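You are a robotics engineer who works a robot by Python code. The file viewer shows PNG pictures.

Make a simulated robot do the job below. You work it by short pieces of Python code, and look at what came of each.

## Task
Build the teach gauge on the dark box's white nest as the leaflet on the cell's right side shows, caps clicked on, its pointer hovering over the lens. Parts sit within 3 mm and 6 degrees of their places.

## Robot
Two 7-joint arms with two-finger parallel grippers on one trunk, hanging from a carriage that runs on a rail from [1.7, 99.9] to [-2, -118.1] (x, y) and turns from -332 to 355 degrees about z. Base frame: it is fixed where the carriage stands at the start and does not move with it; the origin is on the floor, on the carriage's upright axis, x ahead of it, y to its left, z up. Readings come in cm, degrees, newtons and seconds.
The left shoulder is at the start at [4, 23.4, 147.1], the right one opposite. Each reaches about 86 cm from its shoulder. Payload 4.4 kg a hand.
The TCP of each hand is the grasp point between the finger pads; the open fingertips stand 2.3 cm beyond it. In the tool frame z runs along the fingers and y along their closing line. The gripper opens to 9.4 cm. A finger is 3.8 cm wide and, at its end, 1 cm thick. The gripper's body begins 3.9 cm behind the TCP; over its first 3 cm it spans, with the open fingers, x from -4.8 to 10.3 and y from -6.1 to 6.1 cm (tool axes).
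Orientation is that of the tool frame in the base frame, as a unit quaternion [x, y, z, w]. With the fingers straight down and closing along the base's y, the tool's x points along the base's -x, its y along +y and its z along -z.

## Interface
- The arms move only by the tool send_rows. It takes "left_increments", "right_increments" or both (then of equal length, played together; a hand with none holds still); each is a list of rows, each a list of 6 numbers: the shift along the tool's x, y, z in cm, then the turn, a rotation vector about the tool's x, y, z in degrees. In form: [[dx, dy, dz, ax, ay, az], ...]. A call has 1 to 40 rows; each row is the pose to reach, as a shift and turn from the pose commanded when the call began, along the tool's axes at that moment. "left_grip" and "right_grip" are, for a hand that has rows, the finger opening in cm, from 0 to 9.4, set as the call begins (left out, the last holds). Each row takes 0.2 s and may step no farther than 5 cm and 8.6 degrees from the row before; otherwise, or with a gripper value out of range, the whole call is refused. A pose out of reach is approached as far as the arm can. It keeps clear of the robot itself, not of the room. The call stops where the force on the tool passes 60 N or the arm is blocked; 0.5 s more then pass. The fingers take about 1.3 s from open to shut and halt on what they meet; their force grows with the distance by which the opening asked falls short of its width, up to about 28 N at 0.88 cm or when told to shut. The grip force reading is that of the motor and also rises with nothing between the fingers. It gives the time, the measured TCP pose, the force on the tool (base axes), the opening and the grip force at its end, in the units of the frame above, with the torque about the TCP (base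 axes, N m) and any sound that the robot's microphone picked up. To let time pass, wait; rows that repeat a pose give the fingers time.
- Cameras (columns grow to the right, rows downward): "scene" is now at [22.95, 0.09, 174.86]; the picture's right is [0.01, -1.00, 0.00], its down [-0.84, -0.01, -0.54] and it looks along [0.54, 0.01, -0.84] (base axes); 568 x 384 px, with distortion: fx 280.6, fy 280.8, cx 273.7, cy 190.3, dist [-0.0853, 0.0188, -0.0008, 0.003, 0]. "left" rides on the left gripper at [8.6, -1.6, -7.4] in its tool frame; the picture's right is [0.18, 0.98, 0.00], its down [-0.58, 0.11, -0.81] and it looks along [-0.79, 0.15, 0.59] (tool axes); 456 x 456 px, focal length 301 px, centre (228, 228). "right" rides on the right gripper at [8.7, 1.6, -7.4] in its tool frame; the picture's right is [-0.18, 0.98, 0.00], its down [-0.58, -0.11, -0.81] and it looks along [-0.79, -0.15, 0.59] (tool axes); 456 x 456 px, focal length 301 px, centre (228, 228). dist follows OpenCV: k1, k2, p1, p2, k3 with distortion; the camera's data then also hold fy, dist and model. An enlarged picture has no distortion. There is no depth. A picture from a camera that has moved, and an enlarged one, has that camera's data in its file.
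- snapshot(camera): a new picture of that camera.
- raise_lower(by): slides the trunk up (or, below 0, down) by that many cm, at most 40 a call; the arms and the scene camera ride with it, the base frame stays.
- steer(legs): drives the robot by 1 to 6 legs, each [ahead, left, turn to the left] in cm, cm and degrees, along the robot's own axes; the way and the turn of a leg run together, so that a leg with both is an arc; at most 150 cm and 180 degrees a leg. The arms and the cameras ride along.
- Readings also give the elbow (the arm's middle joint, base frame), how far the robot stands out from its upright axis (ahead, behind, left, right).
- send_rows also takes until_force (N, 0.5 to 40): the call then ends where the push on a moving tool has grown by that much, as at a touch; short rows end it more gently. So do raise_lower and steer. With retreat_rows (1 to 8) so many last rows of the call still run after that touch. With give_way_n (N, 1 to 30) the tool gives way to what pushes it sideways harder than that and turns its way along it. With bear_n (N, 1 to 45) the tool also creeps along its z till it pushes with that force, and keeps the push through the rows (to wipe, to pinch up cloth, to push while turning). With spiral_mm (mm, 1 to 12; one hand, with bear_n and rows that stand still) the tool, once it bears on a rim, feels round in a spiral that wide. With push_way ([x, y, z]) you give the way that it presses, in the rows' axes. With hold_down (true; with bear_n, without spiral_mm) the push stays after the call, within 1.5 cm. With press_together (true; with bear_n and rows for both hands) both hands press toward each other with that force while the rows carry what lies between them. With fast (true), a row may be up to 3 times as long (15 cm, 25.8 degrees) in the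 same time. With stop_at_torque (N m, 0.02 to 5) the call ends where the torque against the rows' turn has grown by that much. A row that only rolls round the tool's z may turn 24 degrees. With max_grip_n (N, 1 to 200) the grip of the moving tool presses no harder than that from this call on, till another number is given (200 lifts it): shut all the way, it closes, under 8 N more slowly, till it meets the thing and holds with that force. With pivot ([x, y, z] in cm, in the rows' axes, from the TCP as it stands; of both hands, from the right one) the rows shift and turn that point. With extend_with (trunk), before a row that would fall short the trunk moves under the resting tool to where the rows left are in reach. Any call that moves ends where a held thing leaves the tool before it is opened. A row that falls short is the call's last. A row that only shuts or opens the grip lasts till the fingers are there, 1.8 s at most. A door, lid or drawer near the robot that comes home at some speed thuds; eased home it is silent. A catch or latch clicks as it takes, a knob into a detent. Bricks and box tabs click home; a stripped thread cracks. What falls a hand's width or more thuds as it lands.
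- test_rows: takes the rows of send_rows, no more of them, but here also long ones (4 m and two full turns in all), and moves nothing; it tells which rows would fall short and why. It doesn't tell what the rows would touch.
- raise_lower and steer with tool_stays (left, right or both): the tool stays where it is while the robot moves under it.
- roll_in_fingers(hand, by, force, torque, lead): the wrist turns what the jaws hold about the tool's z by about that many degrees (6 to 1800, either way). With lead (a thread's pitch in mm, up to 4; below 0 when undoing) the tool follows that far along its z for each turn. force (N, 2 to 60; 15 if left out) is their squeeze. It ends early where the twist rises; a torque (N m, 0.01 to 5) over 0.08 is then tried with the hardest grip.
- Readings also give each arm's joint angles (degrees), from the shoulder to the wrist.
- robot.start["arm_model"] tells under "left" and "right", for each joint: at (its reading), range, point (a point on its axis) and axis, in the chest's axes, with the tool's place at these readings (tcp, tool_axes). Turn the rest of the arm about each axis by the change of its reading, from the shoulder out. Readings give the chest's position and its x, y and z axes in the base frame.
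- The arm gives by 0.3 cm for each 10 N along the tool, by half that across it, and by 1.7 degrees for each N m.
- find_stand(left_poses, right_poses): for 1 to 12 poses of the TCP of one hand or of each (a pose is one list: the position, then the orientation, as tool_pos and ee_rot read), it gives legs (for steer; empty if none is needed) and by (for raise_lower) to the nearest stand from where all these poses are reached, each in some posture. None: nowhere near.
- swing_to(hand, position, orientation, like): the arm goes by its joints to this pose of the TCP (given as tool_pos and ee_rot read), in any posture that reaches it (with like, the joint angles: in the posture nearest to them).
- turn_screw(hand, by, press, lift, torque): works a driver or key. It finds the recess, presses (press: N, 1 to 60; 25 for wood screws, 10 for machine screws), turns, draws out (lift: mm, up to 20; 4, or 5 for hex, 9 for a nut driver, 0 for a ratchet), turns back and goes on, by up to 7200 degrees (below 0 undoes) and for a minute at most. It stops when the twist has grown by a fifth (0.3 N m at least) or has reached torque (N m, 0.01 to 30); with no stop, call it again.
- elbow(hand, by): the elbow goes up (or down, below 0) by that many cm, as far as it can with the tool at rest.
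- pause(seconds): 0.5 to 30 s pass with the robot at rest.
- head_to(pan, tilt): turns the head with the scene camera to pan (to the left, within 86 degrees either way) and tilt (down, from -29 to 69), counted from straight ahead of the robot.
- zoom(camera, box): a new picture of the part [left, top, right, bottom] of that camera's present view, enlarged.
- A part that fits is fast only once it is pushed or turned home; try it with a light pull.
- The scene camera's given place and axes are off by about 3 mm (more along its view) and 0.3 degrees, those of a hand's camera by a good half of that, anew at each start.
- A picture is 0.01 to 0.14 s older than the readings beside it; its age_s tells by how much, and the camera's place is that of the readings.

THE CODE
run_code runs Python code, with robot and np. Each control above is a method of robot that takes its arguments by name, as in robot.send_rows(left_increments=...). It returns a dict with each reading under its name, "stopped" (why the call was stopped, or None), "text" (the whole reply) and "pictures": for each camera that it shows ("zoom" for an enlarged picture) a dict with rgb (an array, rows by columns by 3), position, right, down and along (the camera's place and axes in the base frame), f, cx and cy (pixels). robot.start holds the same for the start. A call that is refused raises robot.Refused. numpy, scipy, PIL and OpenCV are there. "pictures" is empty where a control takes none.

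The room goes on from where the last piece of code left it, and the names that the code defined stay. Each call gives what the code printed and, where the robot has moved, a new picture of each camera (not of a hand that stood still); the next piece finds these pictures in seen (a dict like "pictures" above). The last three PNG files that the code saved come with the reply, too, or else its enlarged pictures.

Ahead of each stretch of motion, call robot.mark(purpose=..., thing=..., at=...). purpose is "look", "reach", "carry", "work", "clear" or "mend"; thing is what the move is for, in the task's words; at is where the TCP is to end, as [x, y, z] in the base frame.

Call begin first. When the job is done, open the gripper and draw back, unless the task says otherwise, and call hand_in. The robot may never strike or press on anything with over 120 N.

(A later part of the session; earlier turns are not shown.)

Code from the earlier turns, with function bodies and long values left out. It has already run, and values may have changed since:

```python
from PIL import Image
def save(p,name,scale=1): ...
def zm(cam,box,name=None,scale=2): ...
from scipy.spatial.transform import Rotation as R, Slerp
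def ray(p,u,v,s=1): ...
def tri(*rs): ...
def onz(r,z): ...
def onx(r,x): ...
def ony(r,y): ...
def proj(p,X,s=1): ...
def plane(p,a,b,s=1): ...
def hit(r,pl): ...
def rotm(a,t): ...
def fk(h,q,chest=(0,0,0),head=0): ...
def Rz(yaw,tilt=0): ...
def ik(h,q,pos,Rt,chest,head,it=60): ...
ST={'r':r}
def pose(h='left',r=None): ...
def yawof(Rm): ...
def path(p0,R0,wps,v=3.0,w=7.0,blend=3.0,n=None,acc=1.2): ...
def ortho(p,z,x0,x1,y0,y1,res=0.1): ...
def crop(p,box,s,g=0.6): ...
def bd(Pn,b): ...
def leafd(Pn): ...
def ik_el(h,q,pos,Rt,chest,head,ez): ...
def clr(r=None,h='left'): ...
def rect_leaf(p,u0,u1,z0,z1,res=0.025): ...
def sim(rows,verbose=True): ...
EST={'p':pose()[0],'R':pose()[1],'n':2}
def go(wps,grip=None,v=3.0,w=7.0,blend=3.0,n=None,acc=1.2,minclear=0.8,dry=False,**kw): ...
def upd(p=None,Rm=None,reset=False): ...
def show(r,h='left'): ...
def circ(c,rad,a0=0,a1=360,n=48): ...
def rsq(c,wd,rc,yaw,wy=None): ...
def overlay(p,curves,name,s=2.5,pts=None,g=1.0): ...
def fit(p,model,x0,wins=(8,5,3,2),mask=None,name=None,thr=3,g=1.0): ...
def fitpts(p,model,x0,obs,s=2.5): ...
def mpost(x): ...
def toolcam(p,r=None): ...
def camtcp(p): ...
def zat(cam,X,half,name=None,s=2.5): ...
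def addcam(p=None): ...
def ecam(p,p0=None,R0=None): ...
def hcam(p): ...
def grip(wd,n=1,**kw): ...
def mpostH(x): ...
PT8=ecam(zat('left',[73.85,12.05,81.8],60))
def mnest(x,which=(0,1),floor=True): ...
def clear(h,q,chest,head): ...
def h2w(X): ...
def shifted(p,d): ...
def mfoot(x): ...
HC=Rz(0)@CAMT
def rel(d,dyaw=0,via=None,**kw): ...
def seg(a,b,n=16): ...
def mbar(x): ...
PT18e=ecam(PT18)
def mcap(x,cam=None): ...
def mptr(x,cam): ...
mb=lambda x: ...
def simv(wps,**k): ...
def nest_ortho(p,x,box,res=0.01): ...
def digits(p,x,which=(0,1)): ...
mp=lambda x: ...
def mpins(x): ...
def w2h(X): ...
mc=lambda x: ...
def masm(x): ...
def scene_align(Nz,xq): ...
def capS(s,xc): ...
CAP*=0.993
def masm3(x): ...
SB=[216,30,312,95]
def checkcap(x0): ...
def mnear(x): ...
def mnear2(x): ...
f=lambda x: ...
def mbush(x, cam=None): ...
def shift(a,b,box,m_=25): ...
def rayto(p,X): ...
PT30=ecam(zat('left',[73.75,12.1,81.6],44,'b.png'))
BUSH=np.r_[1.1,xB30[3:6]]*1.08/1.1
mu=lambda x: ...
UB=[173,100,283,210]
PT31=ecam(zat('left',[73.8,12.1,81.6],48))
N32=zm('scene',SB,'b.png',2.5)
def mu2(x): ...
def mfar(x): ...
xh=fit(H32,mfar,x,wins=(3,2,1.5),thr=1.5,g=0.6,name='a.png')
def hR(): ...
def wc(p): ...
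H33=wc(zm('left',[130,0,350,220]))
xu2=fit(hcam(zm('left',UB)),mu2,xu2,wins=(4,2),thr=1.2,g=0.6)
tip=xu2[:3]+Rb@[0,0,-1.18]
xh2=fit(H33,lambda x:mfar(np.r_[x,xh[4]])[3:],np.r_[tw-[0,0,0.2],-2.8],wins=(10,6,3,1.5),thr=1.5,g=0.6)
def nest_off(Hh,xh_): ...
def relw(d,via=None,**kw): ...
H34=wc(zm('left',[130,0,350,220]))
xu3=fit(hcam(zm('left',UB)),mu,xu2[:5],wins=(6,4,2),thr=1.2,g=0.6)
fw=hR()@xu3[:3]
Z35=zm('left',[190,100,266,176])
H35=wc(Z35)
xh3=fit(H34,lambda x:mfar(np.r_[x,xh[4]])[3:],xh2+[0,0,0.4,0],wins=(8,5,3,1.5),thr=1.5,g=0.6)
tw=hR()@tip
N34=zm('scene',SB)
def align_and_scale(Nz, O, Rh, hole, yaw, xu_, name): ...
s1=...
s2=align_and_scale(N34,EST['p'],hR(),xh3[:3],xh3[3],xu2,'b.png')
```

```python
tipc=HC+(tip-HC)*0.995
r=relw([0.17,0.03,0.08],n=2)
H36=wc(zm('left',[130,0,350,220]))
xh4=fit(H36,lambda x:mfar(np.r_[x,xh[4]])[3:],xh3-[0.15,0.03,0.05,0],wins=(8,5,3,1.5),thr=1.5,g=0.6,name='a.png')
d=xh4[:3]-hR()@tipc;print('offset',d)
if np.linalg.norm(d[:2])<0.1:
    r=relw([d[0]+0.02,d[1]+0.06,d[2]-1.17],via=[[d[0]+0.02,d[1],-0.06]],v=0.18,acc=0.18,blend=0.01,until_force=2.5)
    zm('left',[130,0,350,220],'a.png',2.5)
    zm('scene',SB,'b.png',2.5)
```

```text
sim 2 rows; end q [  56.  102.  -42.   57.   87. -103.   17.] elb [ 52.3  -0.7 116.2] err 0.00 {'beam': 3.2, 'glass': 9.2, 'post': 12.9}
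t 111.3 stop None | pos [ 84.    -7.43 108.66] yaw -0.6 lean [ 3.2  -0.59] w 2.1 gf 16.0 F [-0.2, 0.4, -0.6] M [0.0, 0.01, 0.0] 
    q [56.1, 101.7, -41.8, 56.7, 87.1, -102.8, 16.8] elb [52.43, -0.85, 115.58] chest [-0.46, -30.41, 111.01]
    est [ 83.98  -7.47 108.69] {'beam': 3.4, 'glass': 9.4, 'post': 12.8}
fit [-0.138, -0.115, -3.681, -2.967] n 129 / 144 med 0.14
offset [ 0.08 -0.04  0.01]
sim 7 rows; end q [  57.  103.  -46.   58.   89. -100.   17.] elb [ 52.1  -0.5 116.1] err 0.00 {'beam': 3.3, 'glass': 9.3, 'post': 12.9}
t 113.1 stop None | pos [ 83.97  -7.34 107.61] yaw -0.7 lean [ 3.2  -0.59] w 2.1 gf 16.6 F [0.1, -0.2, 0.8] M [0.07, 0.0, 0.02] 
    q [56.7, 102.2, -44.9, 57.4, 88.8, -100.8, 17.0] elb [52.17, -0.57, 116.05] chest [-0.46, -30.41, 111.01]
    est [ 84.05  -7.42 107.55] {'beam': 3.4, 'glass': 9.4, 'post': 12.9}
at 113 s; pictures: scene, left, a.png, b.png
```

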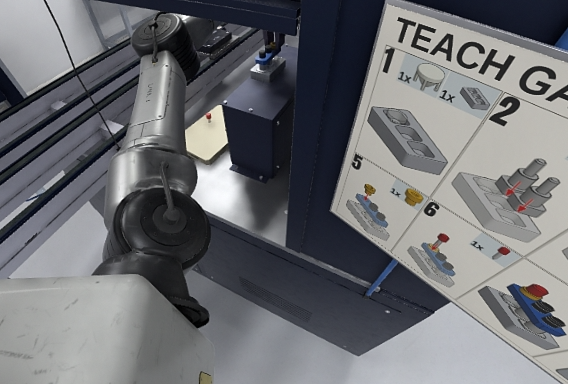

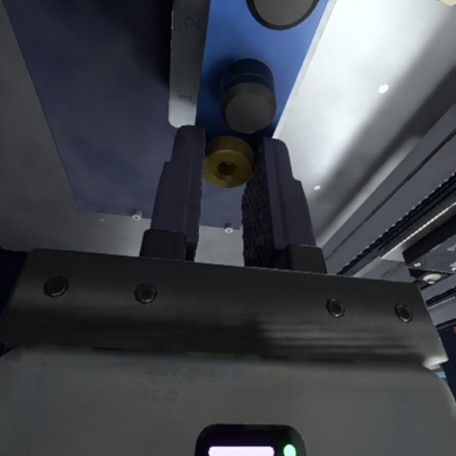

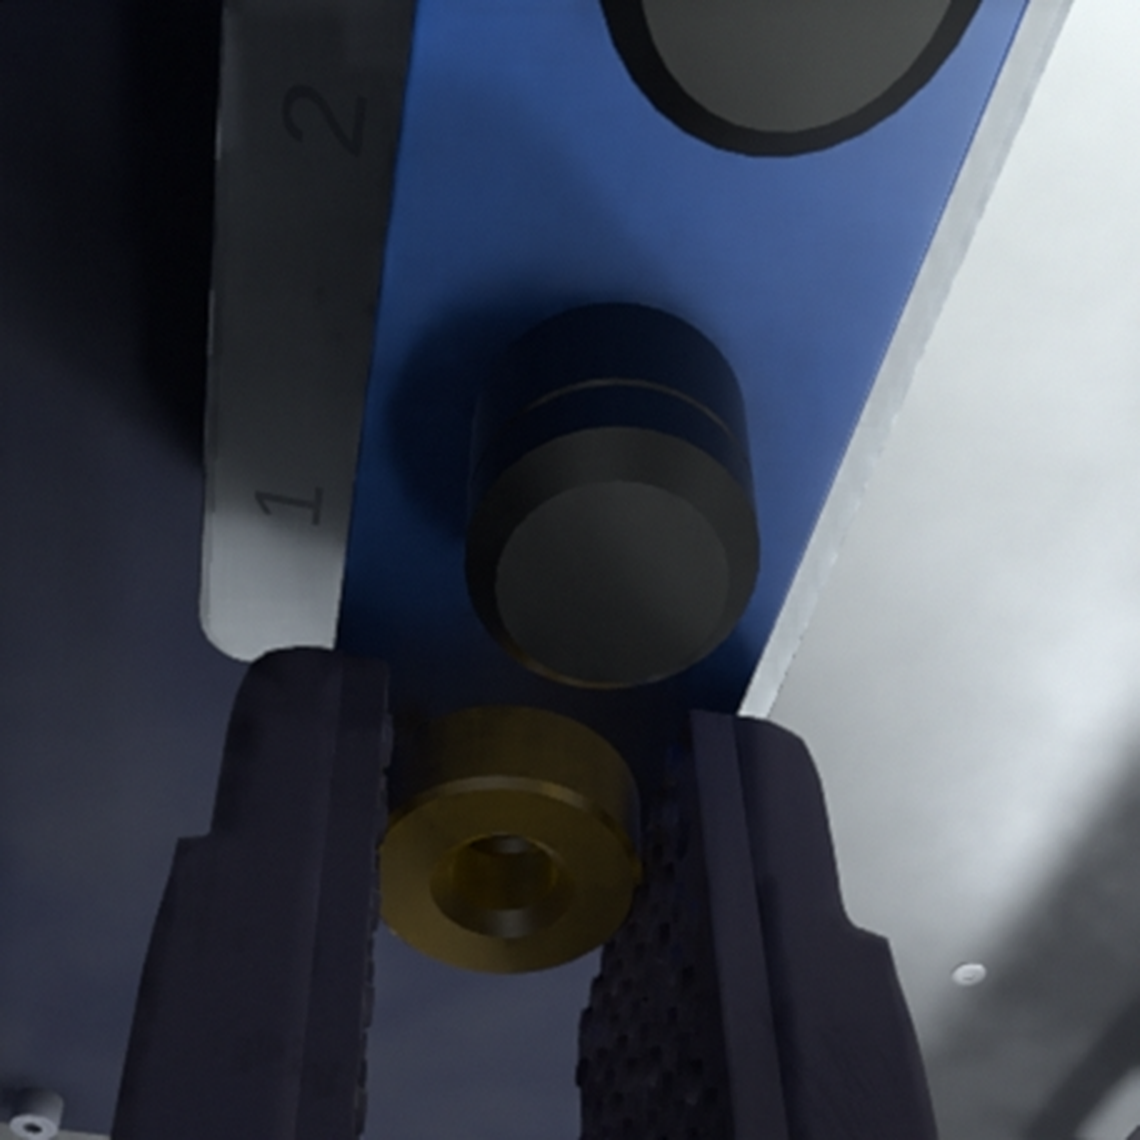

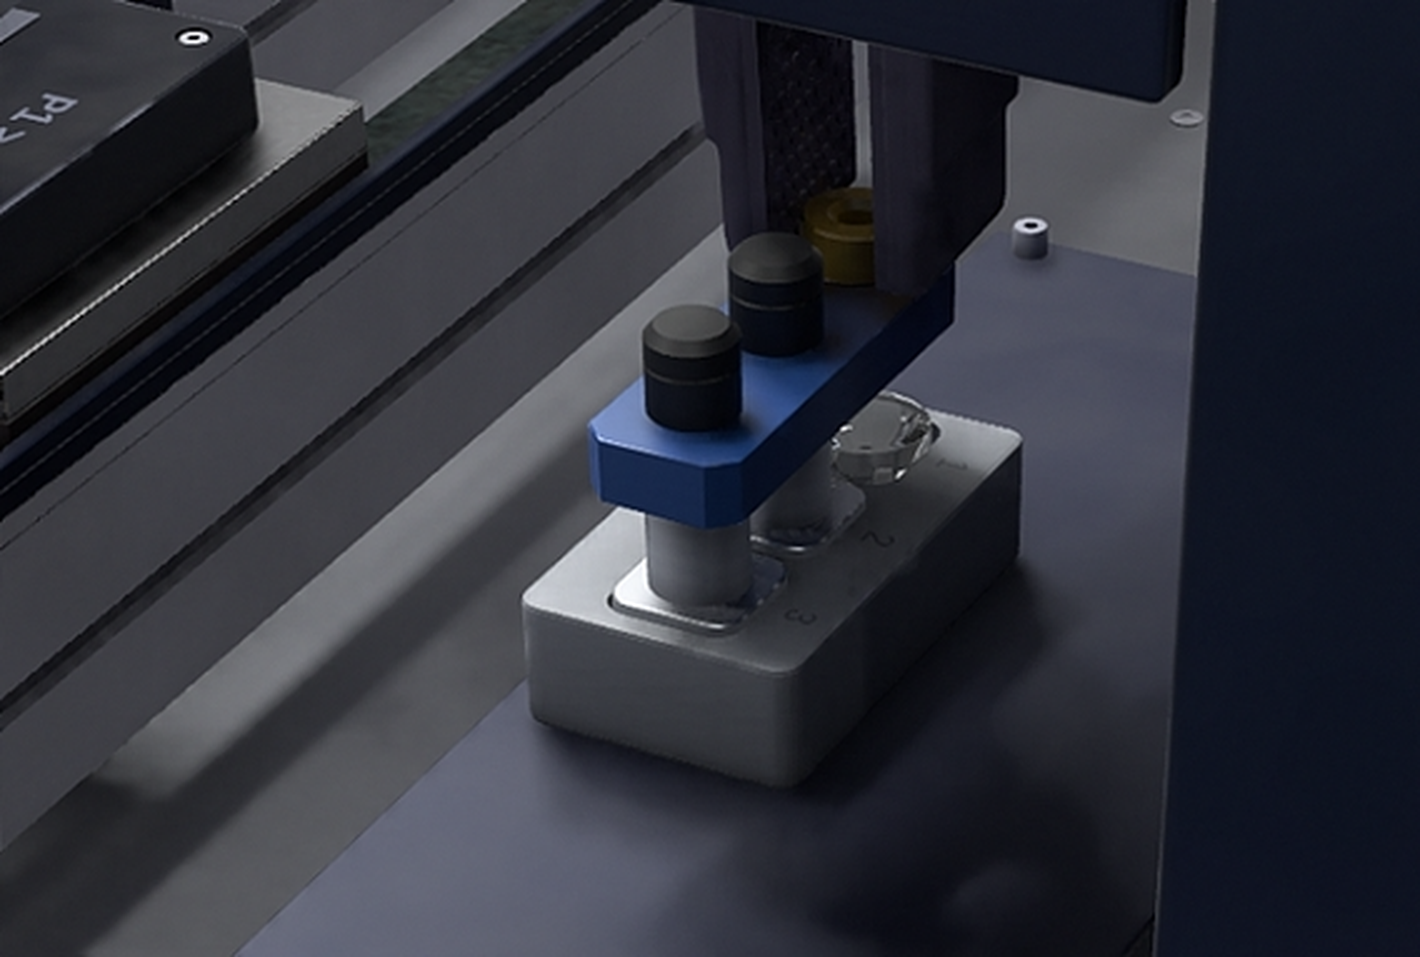

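```python
H37=wc(zm('left',[130,0,350,220]))
xu3=fit(hcam(zm('left',UB)),mu,xu2[:5],wins=(6,4,2),thr=1.0,g=0.6)
fw=hR()@(HC+(xu3[:3]-HC)*0.995)
xh5=fit(H37,lambda x:[c[:18] if i<2 else c for i,c in enumerate(mfar(np.r_[x,xh[4]])[3:])],np.r_[fw-[0,0,0.08],-1.2],wins=(10,6,3,1.5),thr=1.2,g=0.6,name='c.png')
print('offset',xh5[:3]-fw,'nest - bar hole',nest_off(H37,xh5))
assert abs((xh5[:3]-fw)[2])<0.2
A5=zm('scene',SB)
robot.mark(purpose='clear',thing='yellow bush',at=[84.4,-7.4,109.6])
r=grip(3.4)
PD=np.array([0.9,1.645,0.692,1.428])
xs_=[]
for pc in(PT18e,PT30,PT31,PT8):
    x=fit(pc,lambda x:mcap(np.r_[x[:3],PD*0.945,x[3:]],pc),[73.85,12.15,81.55],wins=(30,20,10,5,3),thr=2)
    x=fit(pc,lambda x:mcap(np.r_[x[:3],PD*0.945,x[3:]],pc),np.r_[x,0,0],wins=(5,3,2),thr=2);xs_.append(x)
XP=np.median(xs_,0)[:3];PD=PD*0.945;print(XP)
RP=Rz(-1,12);hP=RP@Rz(0).T
GP=XP-hP@np.array([-0.4,-0.07,-2.72]);print('grasp',GP)
p=EST['p'].copy()
W=[([p[0]+0.4,p[1],109.7],Rz(-1,4)),([84.3,-1.5,109.5],Rz(-1,6)),([82,5,101.5],Rz(-1,9)),(GP+[0.5,-0.3,8],RP),(GP+[0,0,3.2],RP)]
simv(W,blend=[0.6,1.5,3,3],acc=0.6)
```

```text
fit [-0.334, -0.059, -2.526, 1.04, 3.672] n 164 / 186 med 0.31
fit [-0.214, -0.082, -2.654, -1.728] n 119 / 132 med 0.20
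offset [ 0.02  0.01 -0.16] nest - bar hole [[0.   0.08 0.93]]
t 113.9 stop None | pos [ 83.97  -7.34 107.61] yaw -0.6 lean [ 3.2  -0.59] w 3.4 gf 0.1 F [1.1, -0.2, 0.3] M [0.03, 0.02, 0.02] 
    q [56.7, 102.2, -44.9, 57.4, 88.8, -100.8, 17.0] elb [52.17, -0.57, 116.05] chest [-0.46, -30.41, 111.01]
    {'left_mean force': [0.0, 0.36, -0.11], 'right_mean force': [0.09, -0.07, 0.0]}
fit [73.797, 12.331, 81.56] n 103 / 134 med 0.32
fit [73.802, 12.349, 81.573, 2.252, -0.811] n 131 / 134 med 0.15
fit [73.899, 12.005, 81.509] n 113 / 134 med 0.72
fit [73.891, 12.024, 81.528, 2.207, -0.578] n 132 / 134 med 0.20
fit [74.028, 12.018, 81.554] n 109 / 134 med 0.64
fit [74.051, 12.064, 81.542, 2.215, -0.641] n 133 / 134 med 0.19
fit [73.853, 12.037, 81.556] n 111 / 134 med 0.69
fit [73.843, 12.045, 81.585, 2.028, -0.441] n 129 / 134 med 0.19
[73.87 12.05 81.56]
grasp [73.69 12.13 84.3 ]
[ 84.1  -7.3 108.2] -1 [  57.  102.  -44.   57.   88. -101.   17.] [ 52.2  -0.6 116.2] {'beam': 3.2, 'glass': 9.3, 'post': 13.0}
[ 84.3  -7.3 109.3] -1 [  54.  102.  -39.   56.   86. -103.   16.] [ 52.5  -1.  116.3] {'beam': 3.2, 'glass': 9.2, 'post': 12.8}
[ 84.3  -6.1 109.7] -1 [  55.  102.  -39.   55.   86. -103.   14.] [ 52.2  -0.8 116.5] {'beam': 2.9, 'glass': 8.9, 'post': 12.9}
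[ 84.3  -3.8 109.6] -1 [  56.  104.  -42.   53.   87. -101.   11.] [ 51.6   0.  116.9] {'beam': 2.5, 'glass': 8.4, 'post': 13.3}
[ 84.1  -1.2 109.1] -1 [ 58. 106. -48.  52.  89. -98.   8.] [ 50.7   1.1 117.2] {'beam': 2.2, 'glass': 8.0, 'post': 13.8}
[ 83.5   0.7 107. ] -1 [ 62. 109. -57.  55.  93. -93.   8.] [ 49.4   2.6 117.1] {'beam': 2.3, 'glass': 8.1, 'cable': 12.8}
[ 82.9   2.4 104.8] -1 [ 66. 111. -65.  57.  95. -89.   7.] [ 48.2   3.9 116.8] {'beam': 2.6, 'glass': 8.3, 'cable': 11.3}
[ 82.2   4.2 102.7] -1 [ 69. 114. -72.  59.  97. -85.   6.] [ 47.1   5.1 116.4] {'beam': 3.0, 'glass': 8.7, 'cable': 10.1}
[ 81.    5.8 100.6] -1 [ 72. 116. -78.  62.  98. -81.   6.] [ 45.7   6.4 116. ] {'beam': 3.4, 'cable': 8.7, 'glass': 9.1}
[79.5  7.2 98.7] -1 [ 74. 119. -83.  65.  99. -77.   5.] [ 44.    7.8 115.7] {'beam': 3.7, 'cable': 7.4, 'glass': 9.7}
[77.9  8.6 96.8] -1 [ 76. 123. -87.  69.  99. -74.   5.] [ 42.3   9.  115.3] {'beam': 4.2, 'cable': 6.3, 'glass': 10.5}
[76.2 10.  94.9] -1 [ 78. 125. -91.  71.  99. -71.   5.] [ 40.6  10.1 114.8] {'cable': 5.0, 'beam': 5.1, 'glass': 11.5}
[74.8 11.3 92.8] -1 [ 80. 128. -95.  73.  99. -68.   4.] [ 39.3  10.9 114.2] {'cable': 3.8, 'beam': 6.1, 'box': 11.7}
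[74.1 11.9 90.9] -1 [ 82. 128. -99.  74.  98. -65.   4.] [ 38.7  11.3 113.5] {'cable': 3.2, 'beam': 7.0, 'box': 11.3}
[73.8 12.1 89.3] -1 [  83.  128. -101.   74.   98.  -63.    3.] [ 38.6  11.3 112.8] {'cable': 3.1, 'beam': 7.6, 'box': 10.8}
[73.7 12.2 88.1] -1 [  84.  128. -103.   74.   98.  -62.    3.] [ 38.7  11.3 112.4] {'cable': 3.1, 'beam': 8.0, 'box': 10.5}
[73.6 12.2 87.6] -1 [  85.  128. -104.   74.   98.  -62.    3.] [ 38.7  11.3 112.1] {'cable': 3.1, 'beam': 8.3, 'box': 10.4}
at 114 s; pictures: scene, left, c.png
```

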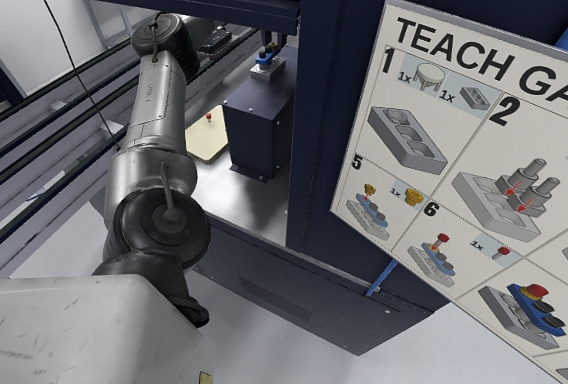

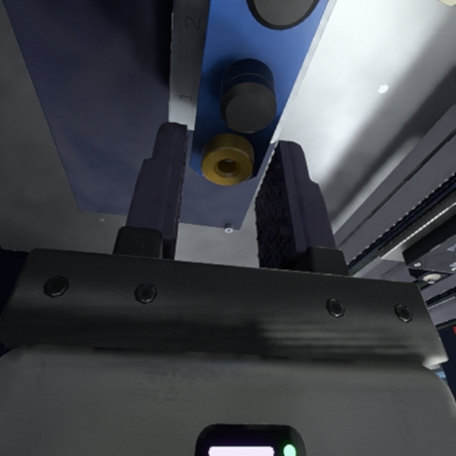

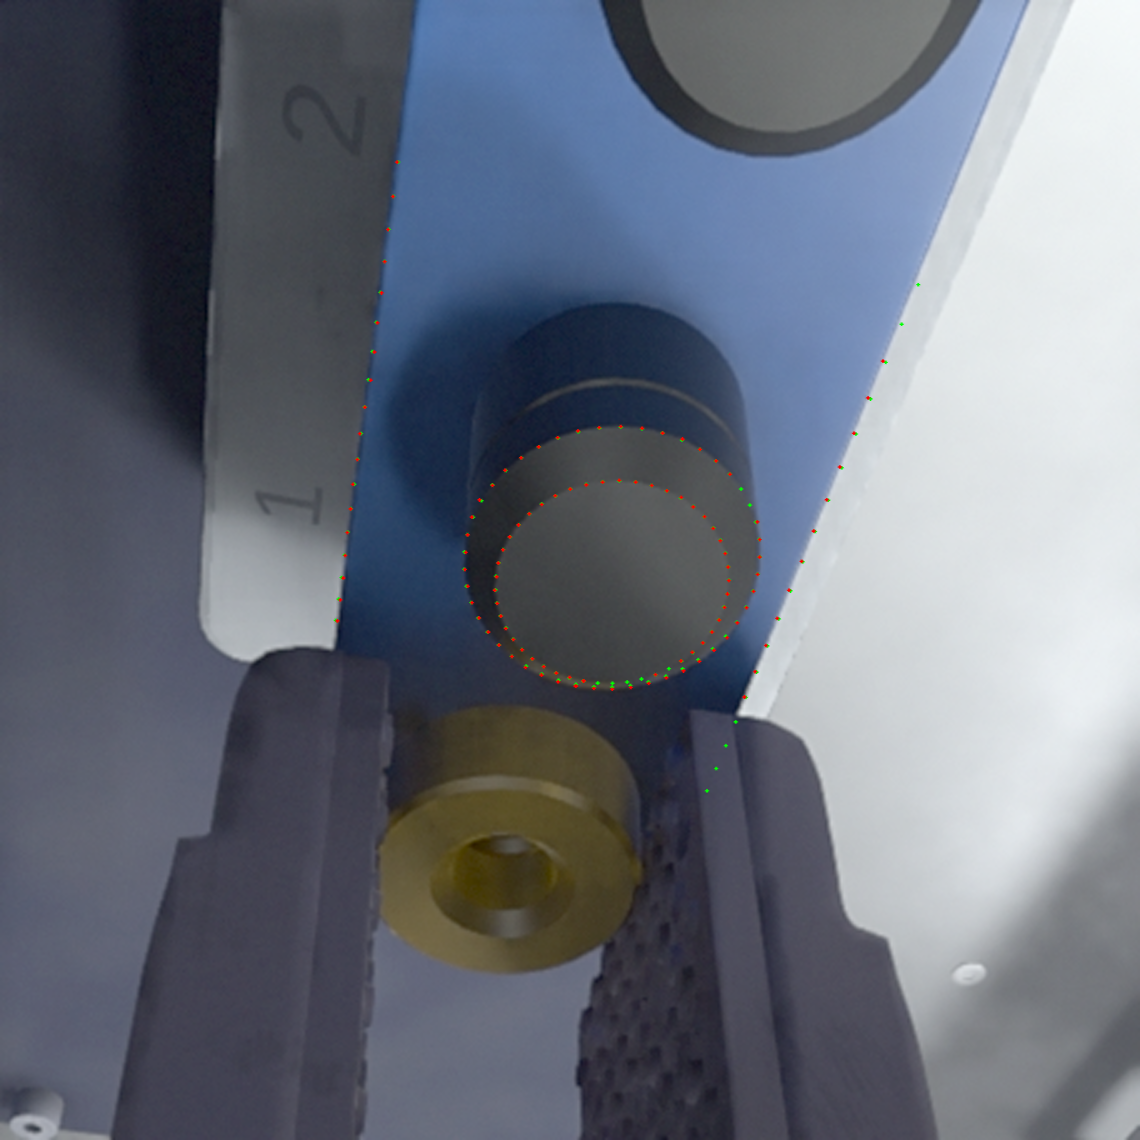

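```python
BUSH=BUSH*0.995
xu4=fit(hcam(zm('left',UB)),mu,np.r_[HC+(xu3[:3]-HC)*0.995-[0,0,0.12],xu3[3:]],wins=(8,5,3,2),thr=1.0,g=0.6)
print('flange gap',(hR()@xu4[:3]-xh5[:3]))
BUW=EST['p']+hR()@xu4[:3]+[0,0,BUSH[1]];print('bush top',BUW)
robot.mark(purpose='reach',thing='pointer',at=GP.round(1).tolist())
r=go(W,blend=[0.6,1.5,3,3],acc=0.6)
Z38=zat('left',XP+[0,0,0.2],50);H38=hcam(Z38)
mpt=lambda x:mcap(np.r_[x[:3],PD,x[3:5]])
x38=fit(H38,lambda x:mpt(np.r_[x,2.2,11.4]),w2h(XP),wins=(24,14,8,4,2),thr=2)
x38=fit(H38,mpt,np.r_[x38,2.2,11.4],wins=(4,2),thr=2,name='a.png');print(h2w(x38[:3]))
A6=zm('scene',SB,'b.png',2.5)
for nm,bx in [('screw',(402,84,422,104)),('nearL',(203,228,225,256))]:print(nm,shift(A5,A6,bx))
```

```text
fit [-0.394, -0.063, -2.607, 0.612, 3.534] n 173 / 186 med 0.23
flange gap [-0.03 -0.    0.03]
bush top [ 83.8   -7.5  105.79]
sim 17 rows; end q [  85.  128. -104.   74.   98.  -62.    3.] elb [ 38.7  11.3 112.1] err 0.00 {'beam': 2.2, 'glass': 8.0, 'post': 12.8, 'cable': 3.1, 'box': 10.4}
t 117.6 stop None | pos [73.74 11.89 87.41] yaw -1.4 lean [11.62 -0.48] w 3.4 gf 0.1 F [0.1, -0.5, 0.6] M [-0.02, 0.0, 0.0] 
    q [84.9, 127.2, -104.2, 72.7, 98.2, -61.9, 2.8] elb [39.24, 11.2, 111.96] chest [-0.46, -30.41, 111.01]
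    est [73.71 12.06 87.47] {'cable': 3.5, 'beam': 8.1, 'box': 10.1}
fit [-1.026, 0.061, -5.737] n 121 / 134 med 0.21
fit [-1.023, 0.061, -5.732, 2.224, 11.061] n 121 / 134 med 0.17
[73.89 12.11 81.65]
screw (array([0., 0.]), np.float32(0.9964845))
nearL (array([0., 0.]), np.float32(0.9985976))
at 118 s; pictures: scene, left, a.png, b.png
```

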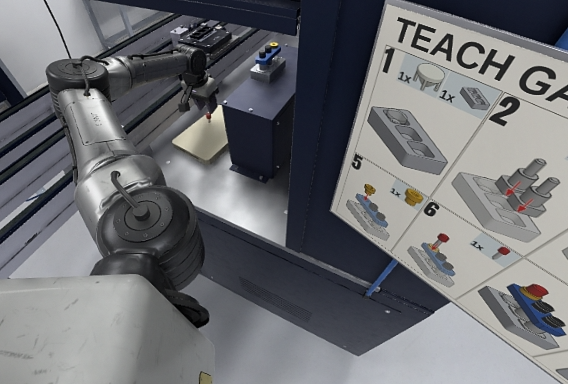

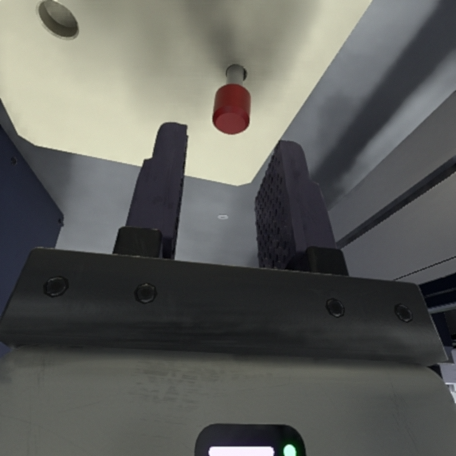

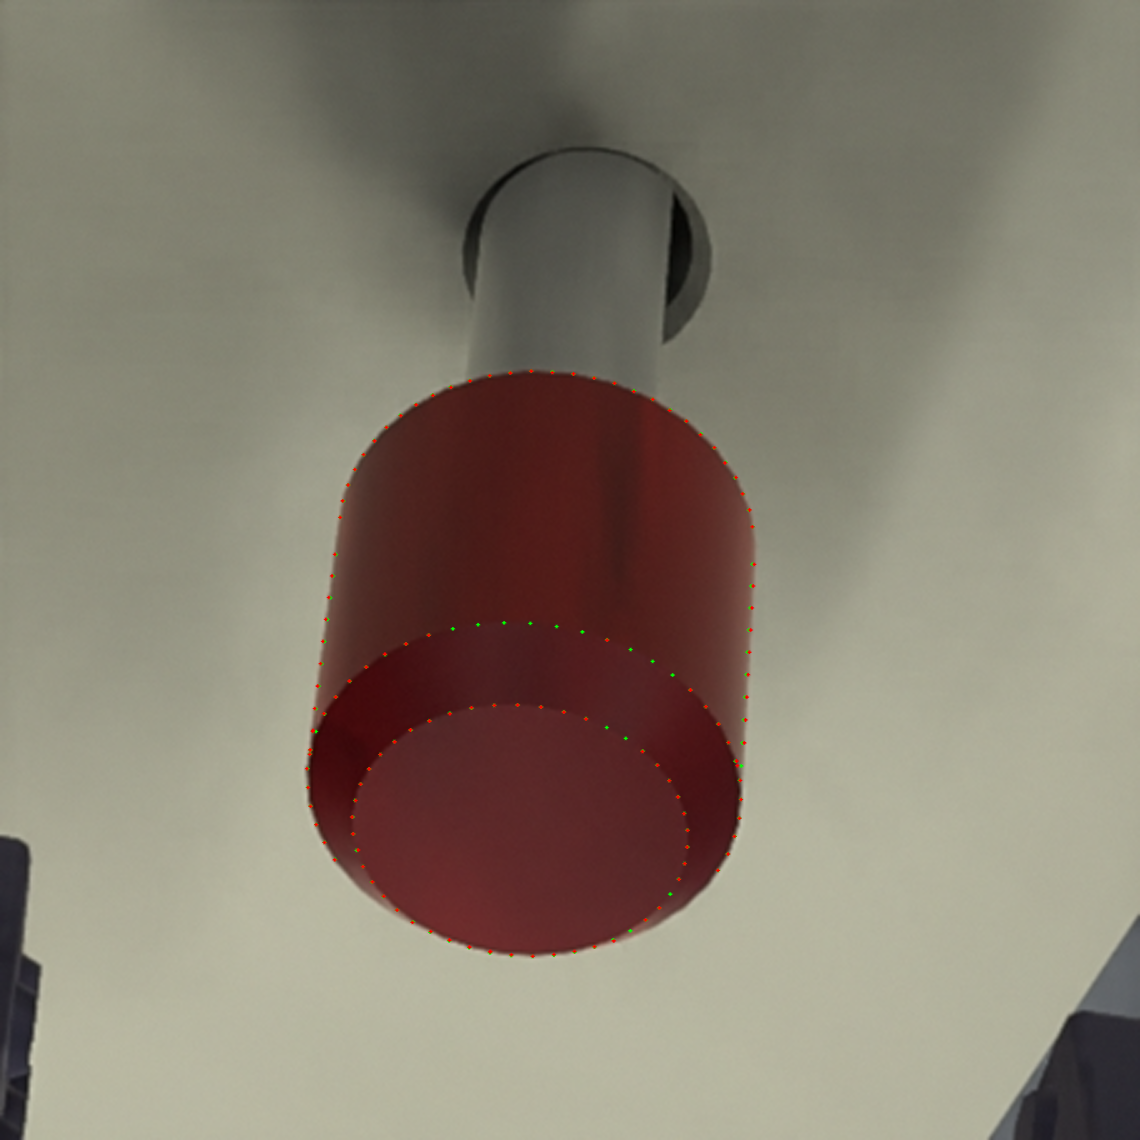

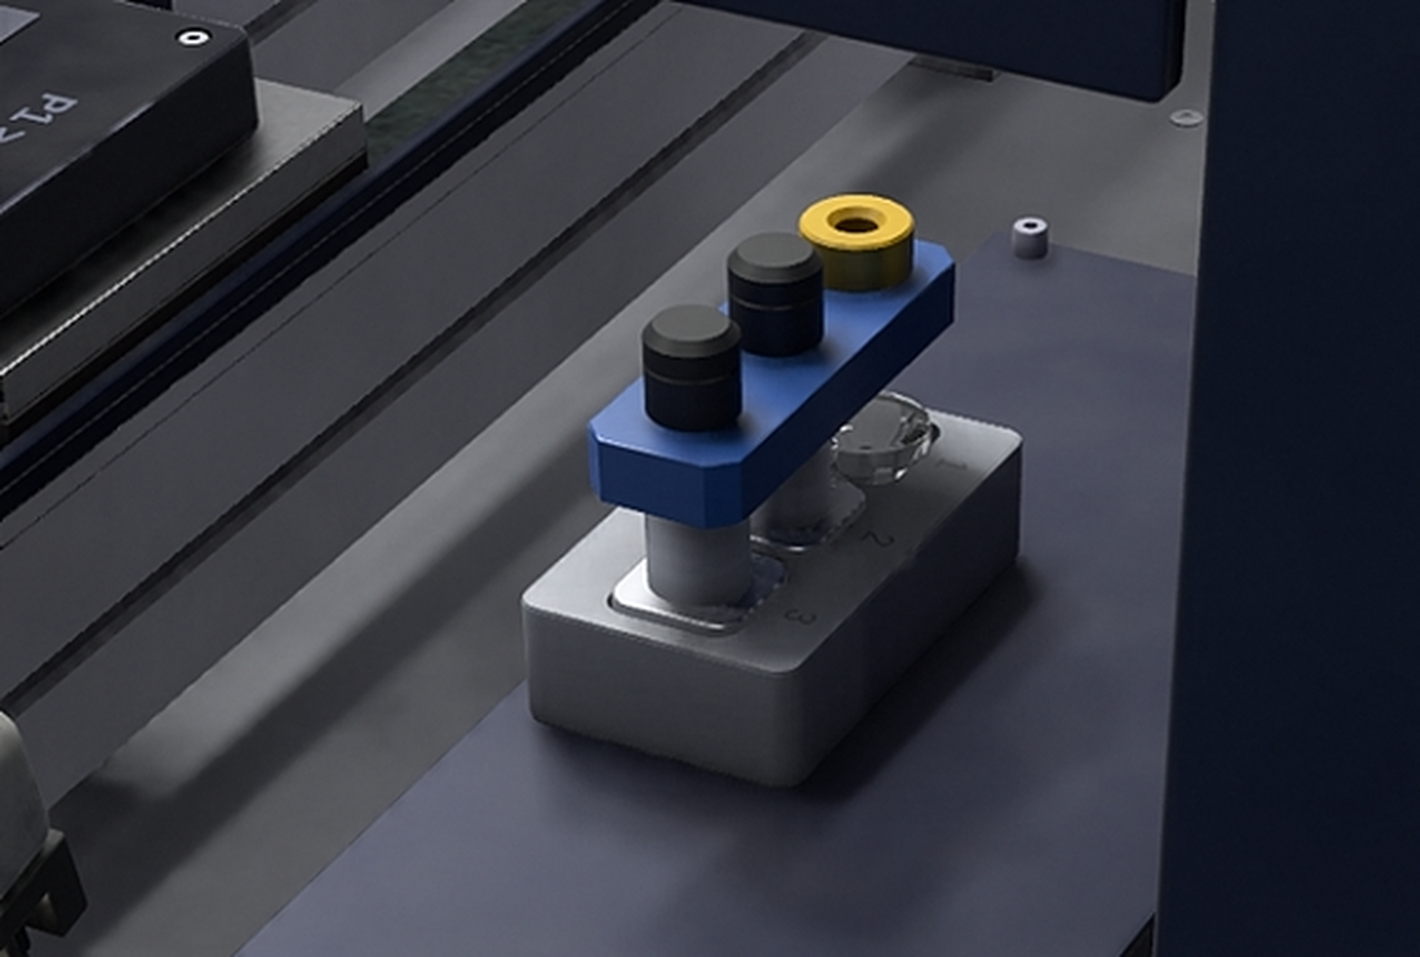

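```python
r=rel(x38[:3]-[-0.4,-0.13,-2.74],0,v=1.5,acc=0.6)
PB=[163,65,303,205]
xa=fit(hcam(zm('left',PB)),lambda x:mpt(np.r_[x,2.2,11.1]),[-0.4,-0.13,-2.72],wins=(20,12,6,3,2),thr=2)
assert abs(xa[1]+0.13)<0.2 and r['stopped'] is None and abs(r['left_force'][2])<3
r=grip(0,max_grip_n=200)
xt=fit(hcam(zm('left',PB)),mpt,np.r_[xa[0],-0.07,xa[2],1,11],wins=(8,5,3,2),thr=1.5,g=0.6,name='a.png')
def upright(xt,yaw=-1):
    return rotm([0,0,1],np.radians(yaw))@R.from_rotvec([xt[3]-0.2,xt[4]-0.2,0],degrees=True).as_matrix().T
hN=upright(xt);RN=hN@Rz(0)
TP=BUW+[0,0,3.5+0.7]-hN@xt[:3];print(TP)
p=EST['p'].copy()
W=[(p+[0,0,5],EST['R']),([82,6,102],RN),([TP[0],-2,TP[2]],RN),(TP,RN)]
simv(W,blend=[2,4,2],acc=0.5)
```

```text
sim 5 rows; end q [  88.  127. -109.   71.   98.  -59.    2.] elb [ 39.5  10.9 110.7] err 0.00 {'cable': 3.3, 'beam': 8.3, 'box': 10.1, 'conv': 8.2}
t 118.9 stop None | pos [74.02 12.07 84.39] yaw -1.4 lean [11.62 -0.48] w 3.4 gf 0.1 F [1.0, -0.8, -0.5] M [0.03, 0.0, -0.02] 
    q [87.9, 126.0, -109.4, 70.7, 98.3, -59.0, 1.8] elb [39.99, 10.76, 110.87] chest [-0.46, -30.41, 111.01]
    est [73.81 12.19 84.41] {'cable': 3.8, 'conv': 8.3, 'beam': 9.2}
fit [-0.451, -0.168, -2.788] n 125 / 134 med 0.18
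t 119.9 stop None | pos [74.02 12.06 84.4 ] yaw -1.4 lean [11.62 -0.48] w 1.55 gf 27.8 F [0.5, 0.9, -0.7] M [0.01, 0.0, 0.01] 
    q [87.9, 126.0, -109.4, 70.7, 98.2, -59.0, 1.8] elb [39.99, 10.76, 110.87] chest [-0.46, -30.41, 111.01]
    {'left_mean force': [0.23, -0.07, -0.03], 'right_mean force': [-0.02, -0.5, 0.17]}
fit [-0.433, -0.024, -2.818, 0.416, 11.165] n 102 / 134 med 0.19
[ 83.69  -7.47 112.84]
[74.  12.1 84.9] -1 [  87.  126. -109.   71.   98.  -59.    2.] [ 39.7  10.9 110.9] {'cable': 3.6, 'conv': 8.6, 'beam': 9.1}
[74.  12.1 85.8] -1 [  87.  127. -107.   72.   98.  -60.    2.] [ 39.5  10.9 111.3] {'cable': 3.5, 'beam': 8.8, 'conv': 9.3}
[74.  12.1 87.3] -1 [  85.  127. -105.   72.   98.  -62.    2.] [ 39.3  11.1 112. ] {'cable': 3.4, 'beam': 8.2, 'box': 10.3}
[74.2 11.9 89.1] -1 [  83.  127. -101.   73.   99.  -64.    3.] [ 39.2  11.1 112.7] {'cable': 3.5, 'beam': 7.5, 'box': 10.7}
[75.1 11.2 91.1] -1 [ 82. 126. -98.  72.  99. -66.   3.] [ 39.8  10.7 113.4] {'cable': 4.1, 'beam': 6.6, 'box': 10.9}
[76.6 10.1 93.3] -1 [ 80. 124. -94.  70.  99. -69.   4.] [ 41.1   9.9 114.1] {'cable': 5.1, 'beam': 5.6, 'box': 11.1}
[78.   9.  95.6] -1 [ 78. 122. -90.  68.  99. -72.   4.] [ 42.4   9.  114.8] {'beam': 4.7, 'cable': 6.3, 'glass': 11.0}
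[79.5  7.9 97.8] -1 [ 75. 120. -85.  65.  99. -75.   4.] [ 43.7   8.  115.3] {'beam': 4.1, 'cable': 7.1, 'glass': 10.1}
[ 80.9   6.8 100. ] -1 [ 73. 117. -80.  62.  99. -78.   4.] [ 45.1   6.9 115.8] {'beam': 3.6, 'cable': 8.2, 'glass': 9.4}
[ 82.    5.5 102.3] -1 [ 70. 115. -74.  60.  98. -82.   5.] [ 46.3   5.9 116.3] {'beam': 3.1, 'glass': 8.8, 'cable': 9.2}
[ 82.6   4.  104.6] -1 [ 68. 114. -68.  59.  96. -85.   6.] [ 47.1   5.  116.9] {'beam': 2.5, 'glass': 8.2, 'cable': 10.1}
[ 83.    2.3 106.8] -1 [ 65. 113. -62.  58.  95. -88.   8.] [ 47.7   4.3 117.4] {'beam': 2.0, 'glass': 7.7, 'cable': 10.9}
[ 83.3   0.6 109.1] -1 [ 62. 111. -55.  58.  93. -92.   9.] [ 48.5   3.4 117.9] {'beam': 1.5, 'glass': 7.2, 'cable': 11.9}
[ 83.7  -1.1 111.4] -1 [ 58. 109. -47.  57.  90. -95.  10.] [ 49.4   2.3 118.4] {'beam': 1.0, 'glass': 6.8, 'cable': 13.1}
[ 83.9  -2.9 112.7] -1 [ 55. 108. -42.  57.  89. -97.  12.] [ 50.    1.5 118.5] {'beam': 0.9, 'glass': 6.6, 'cable': 14.0}
[ 83.9  -4.7 112.8] -1 [ 54. 107. -40.  59.  88. -98.  15.] [ 50.4   1.1 118.4] {'beam': 1.0, 'glass': 6.7, 'post': 13.9}
[ 83.9  -6.1 112.8] -1 [ 53. 107. -39.  60.  88. -98.  17.] [ 50.6   0.8 118.3] {'beam': 1.1, 'glass': 6.9, 'post': 13.7}
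[ 83.9  -7.1 112.8] -1 [ 53. 106. -38.  61.  88. -98.  18.] [ 50.8   0.6 118.2] {'beam': 1.2, 'glass': 7.0, 'post': 13.6}
[ 83.9  -7.6 112.8] -1 [ 53. 106. -37.  62.  88. -99.  19.] [ 51.    0.5 118.1] {'beam': 1.3, 'glass': 7.1, 'post': 13.5}
at 120 s; pictures: scene, left, a.png
```

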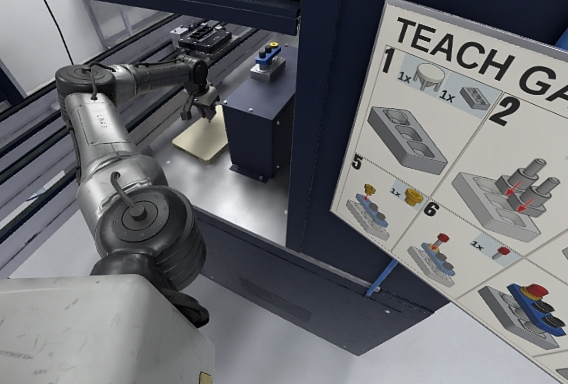

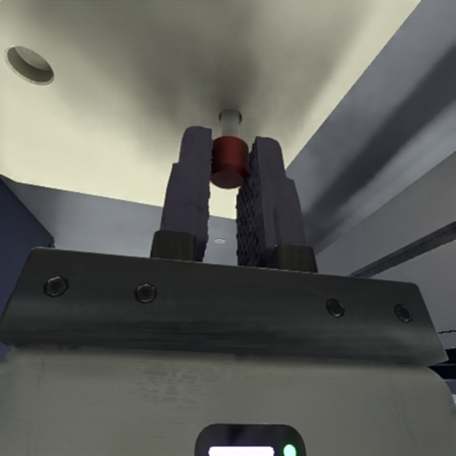

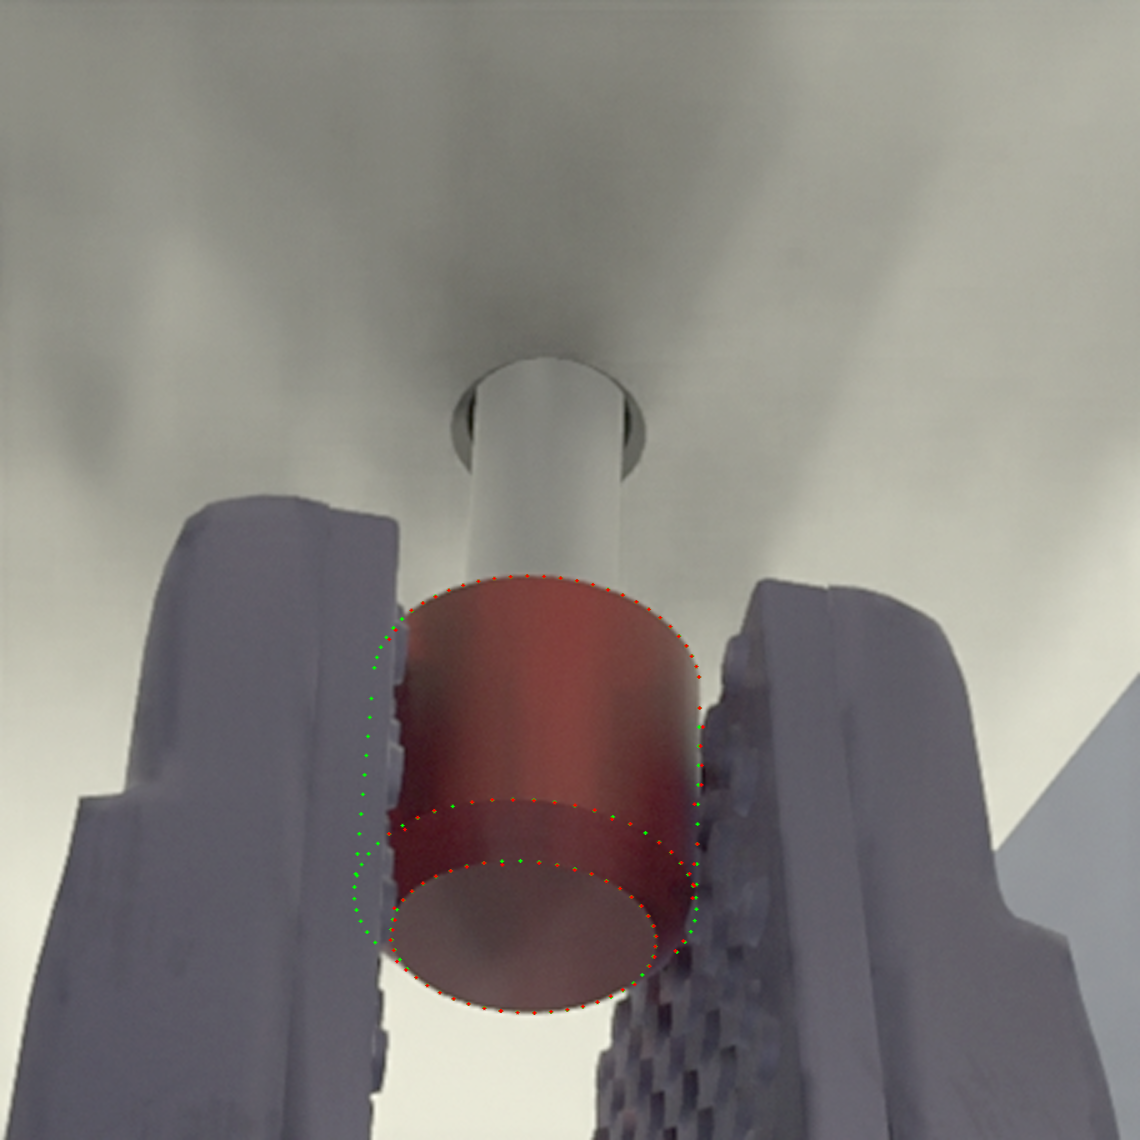

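```python
robot.mark(purpose='carry',thing='pointer',at=[83.7,-7.5,108.6])
r=robot.elbow(hand='left',by=-3.5);ST['r']=r;show(r);upd(EST['p'],EST['R'])
p=EST['p'].copy()
W=[(p+[0,0,5],EST['R']),([82,6,102],RN),([TP[0],-2,TP[2]],RN),(TP,RN)]
r=go(W,blend=[2,4,2],acc=0.5)
Z39=zm('left',[150,0,350,200],'a.png',2.5)
xt=fit(hcam(zm('left',PB)),mpt,xt,wins=(8,5,3,2),thr=1.5,g=0.6)
N39=zm('scene',SB,'b.png',2.5)
```

```text
t 120.8 stop None | pos [74.   12.08 84.4 ] yaw -1.4 lean [11.51 -0.37] w 1.55 gf 28.4 F [0.6, 0.3, -0.7] M [-0.01, -0.01, 0.02] 
    q [98.5, 128.1, -107.6, 70.6, 88.3, -66.5, 2.3] elb [38.75, 11.04, 106.81] chest [-0.52, -30.55, 111.06]
sim 19 rows; end q [  63.  103.  -40.   62.   81. -103.   18.] elb [ 51.6  -0.  116.1] err 0.00 {'cable': 3.2, 'conv': 8.6, 'box': 9.9, 'beam': 3.3, 'glass': 9.1, 'post': 13.2}
t 124.9 stop None | pos [ 83.49  -7.18 112.8 ] yaw -1.0 lean [10.95 -0.66] w 1.55 gf 28.3 F [0.0, 0.5, 0.4] M [0.0, -0.02, 0.0] 
    q [70.9, 101.8, -43.9, 62.8, 77.0, -105.4, 18.3] elb [51.51, 0.1, 115.05] chest [-0.61, -30.41, 111.01]
    est [ 83.63  -7.38 112.83] {'beam': 4.4, 'glass': 10.4, 'box': 12.7}
fit [-0.434, -0.027, -2.81, 0.33, 11.136] n 100 / 134 med 0.16
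at 125 s; pictures: scene, left, a.png, b.png
```

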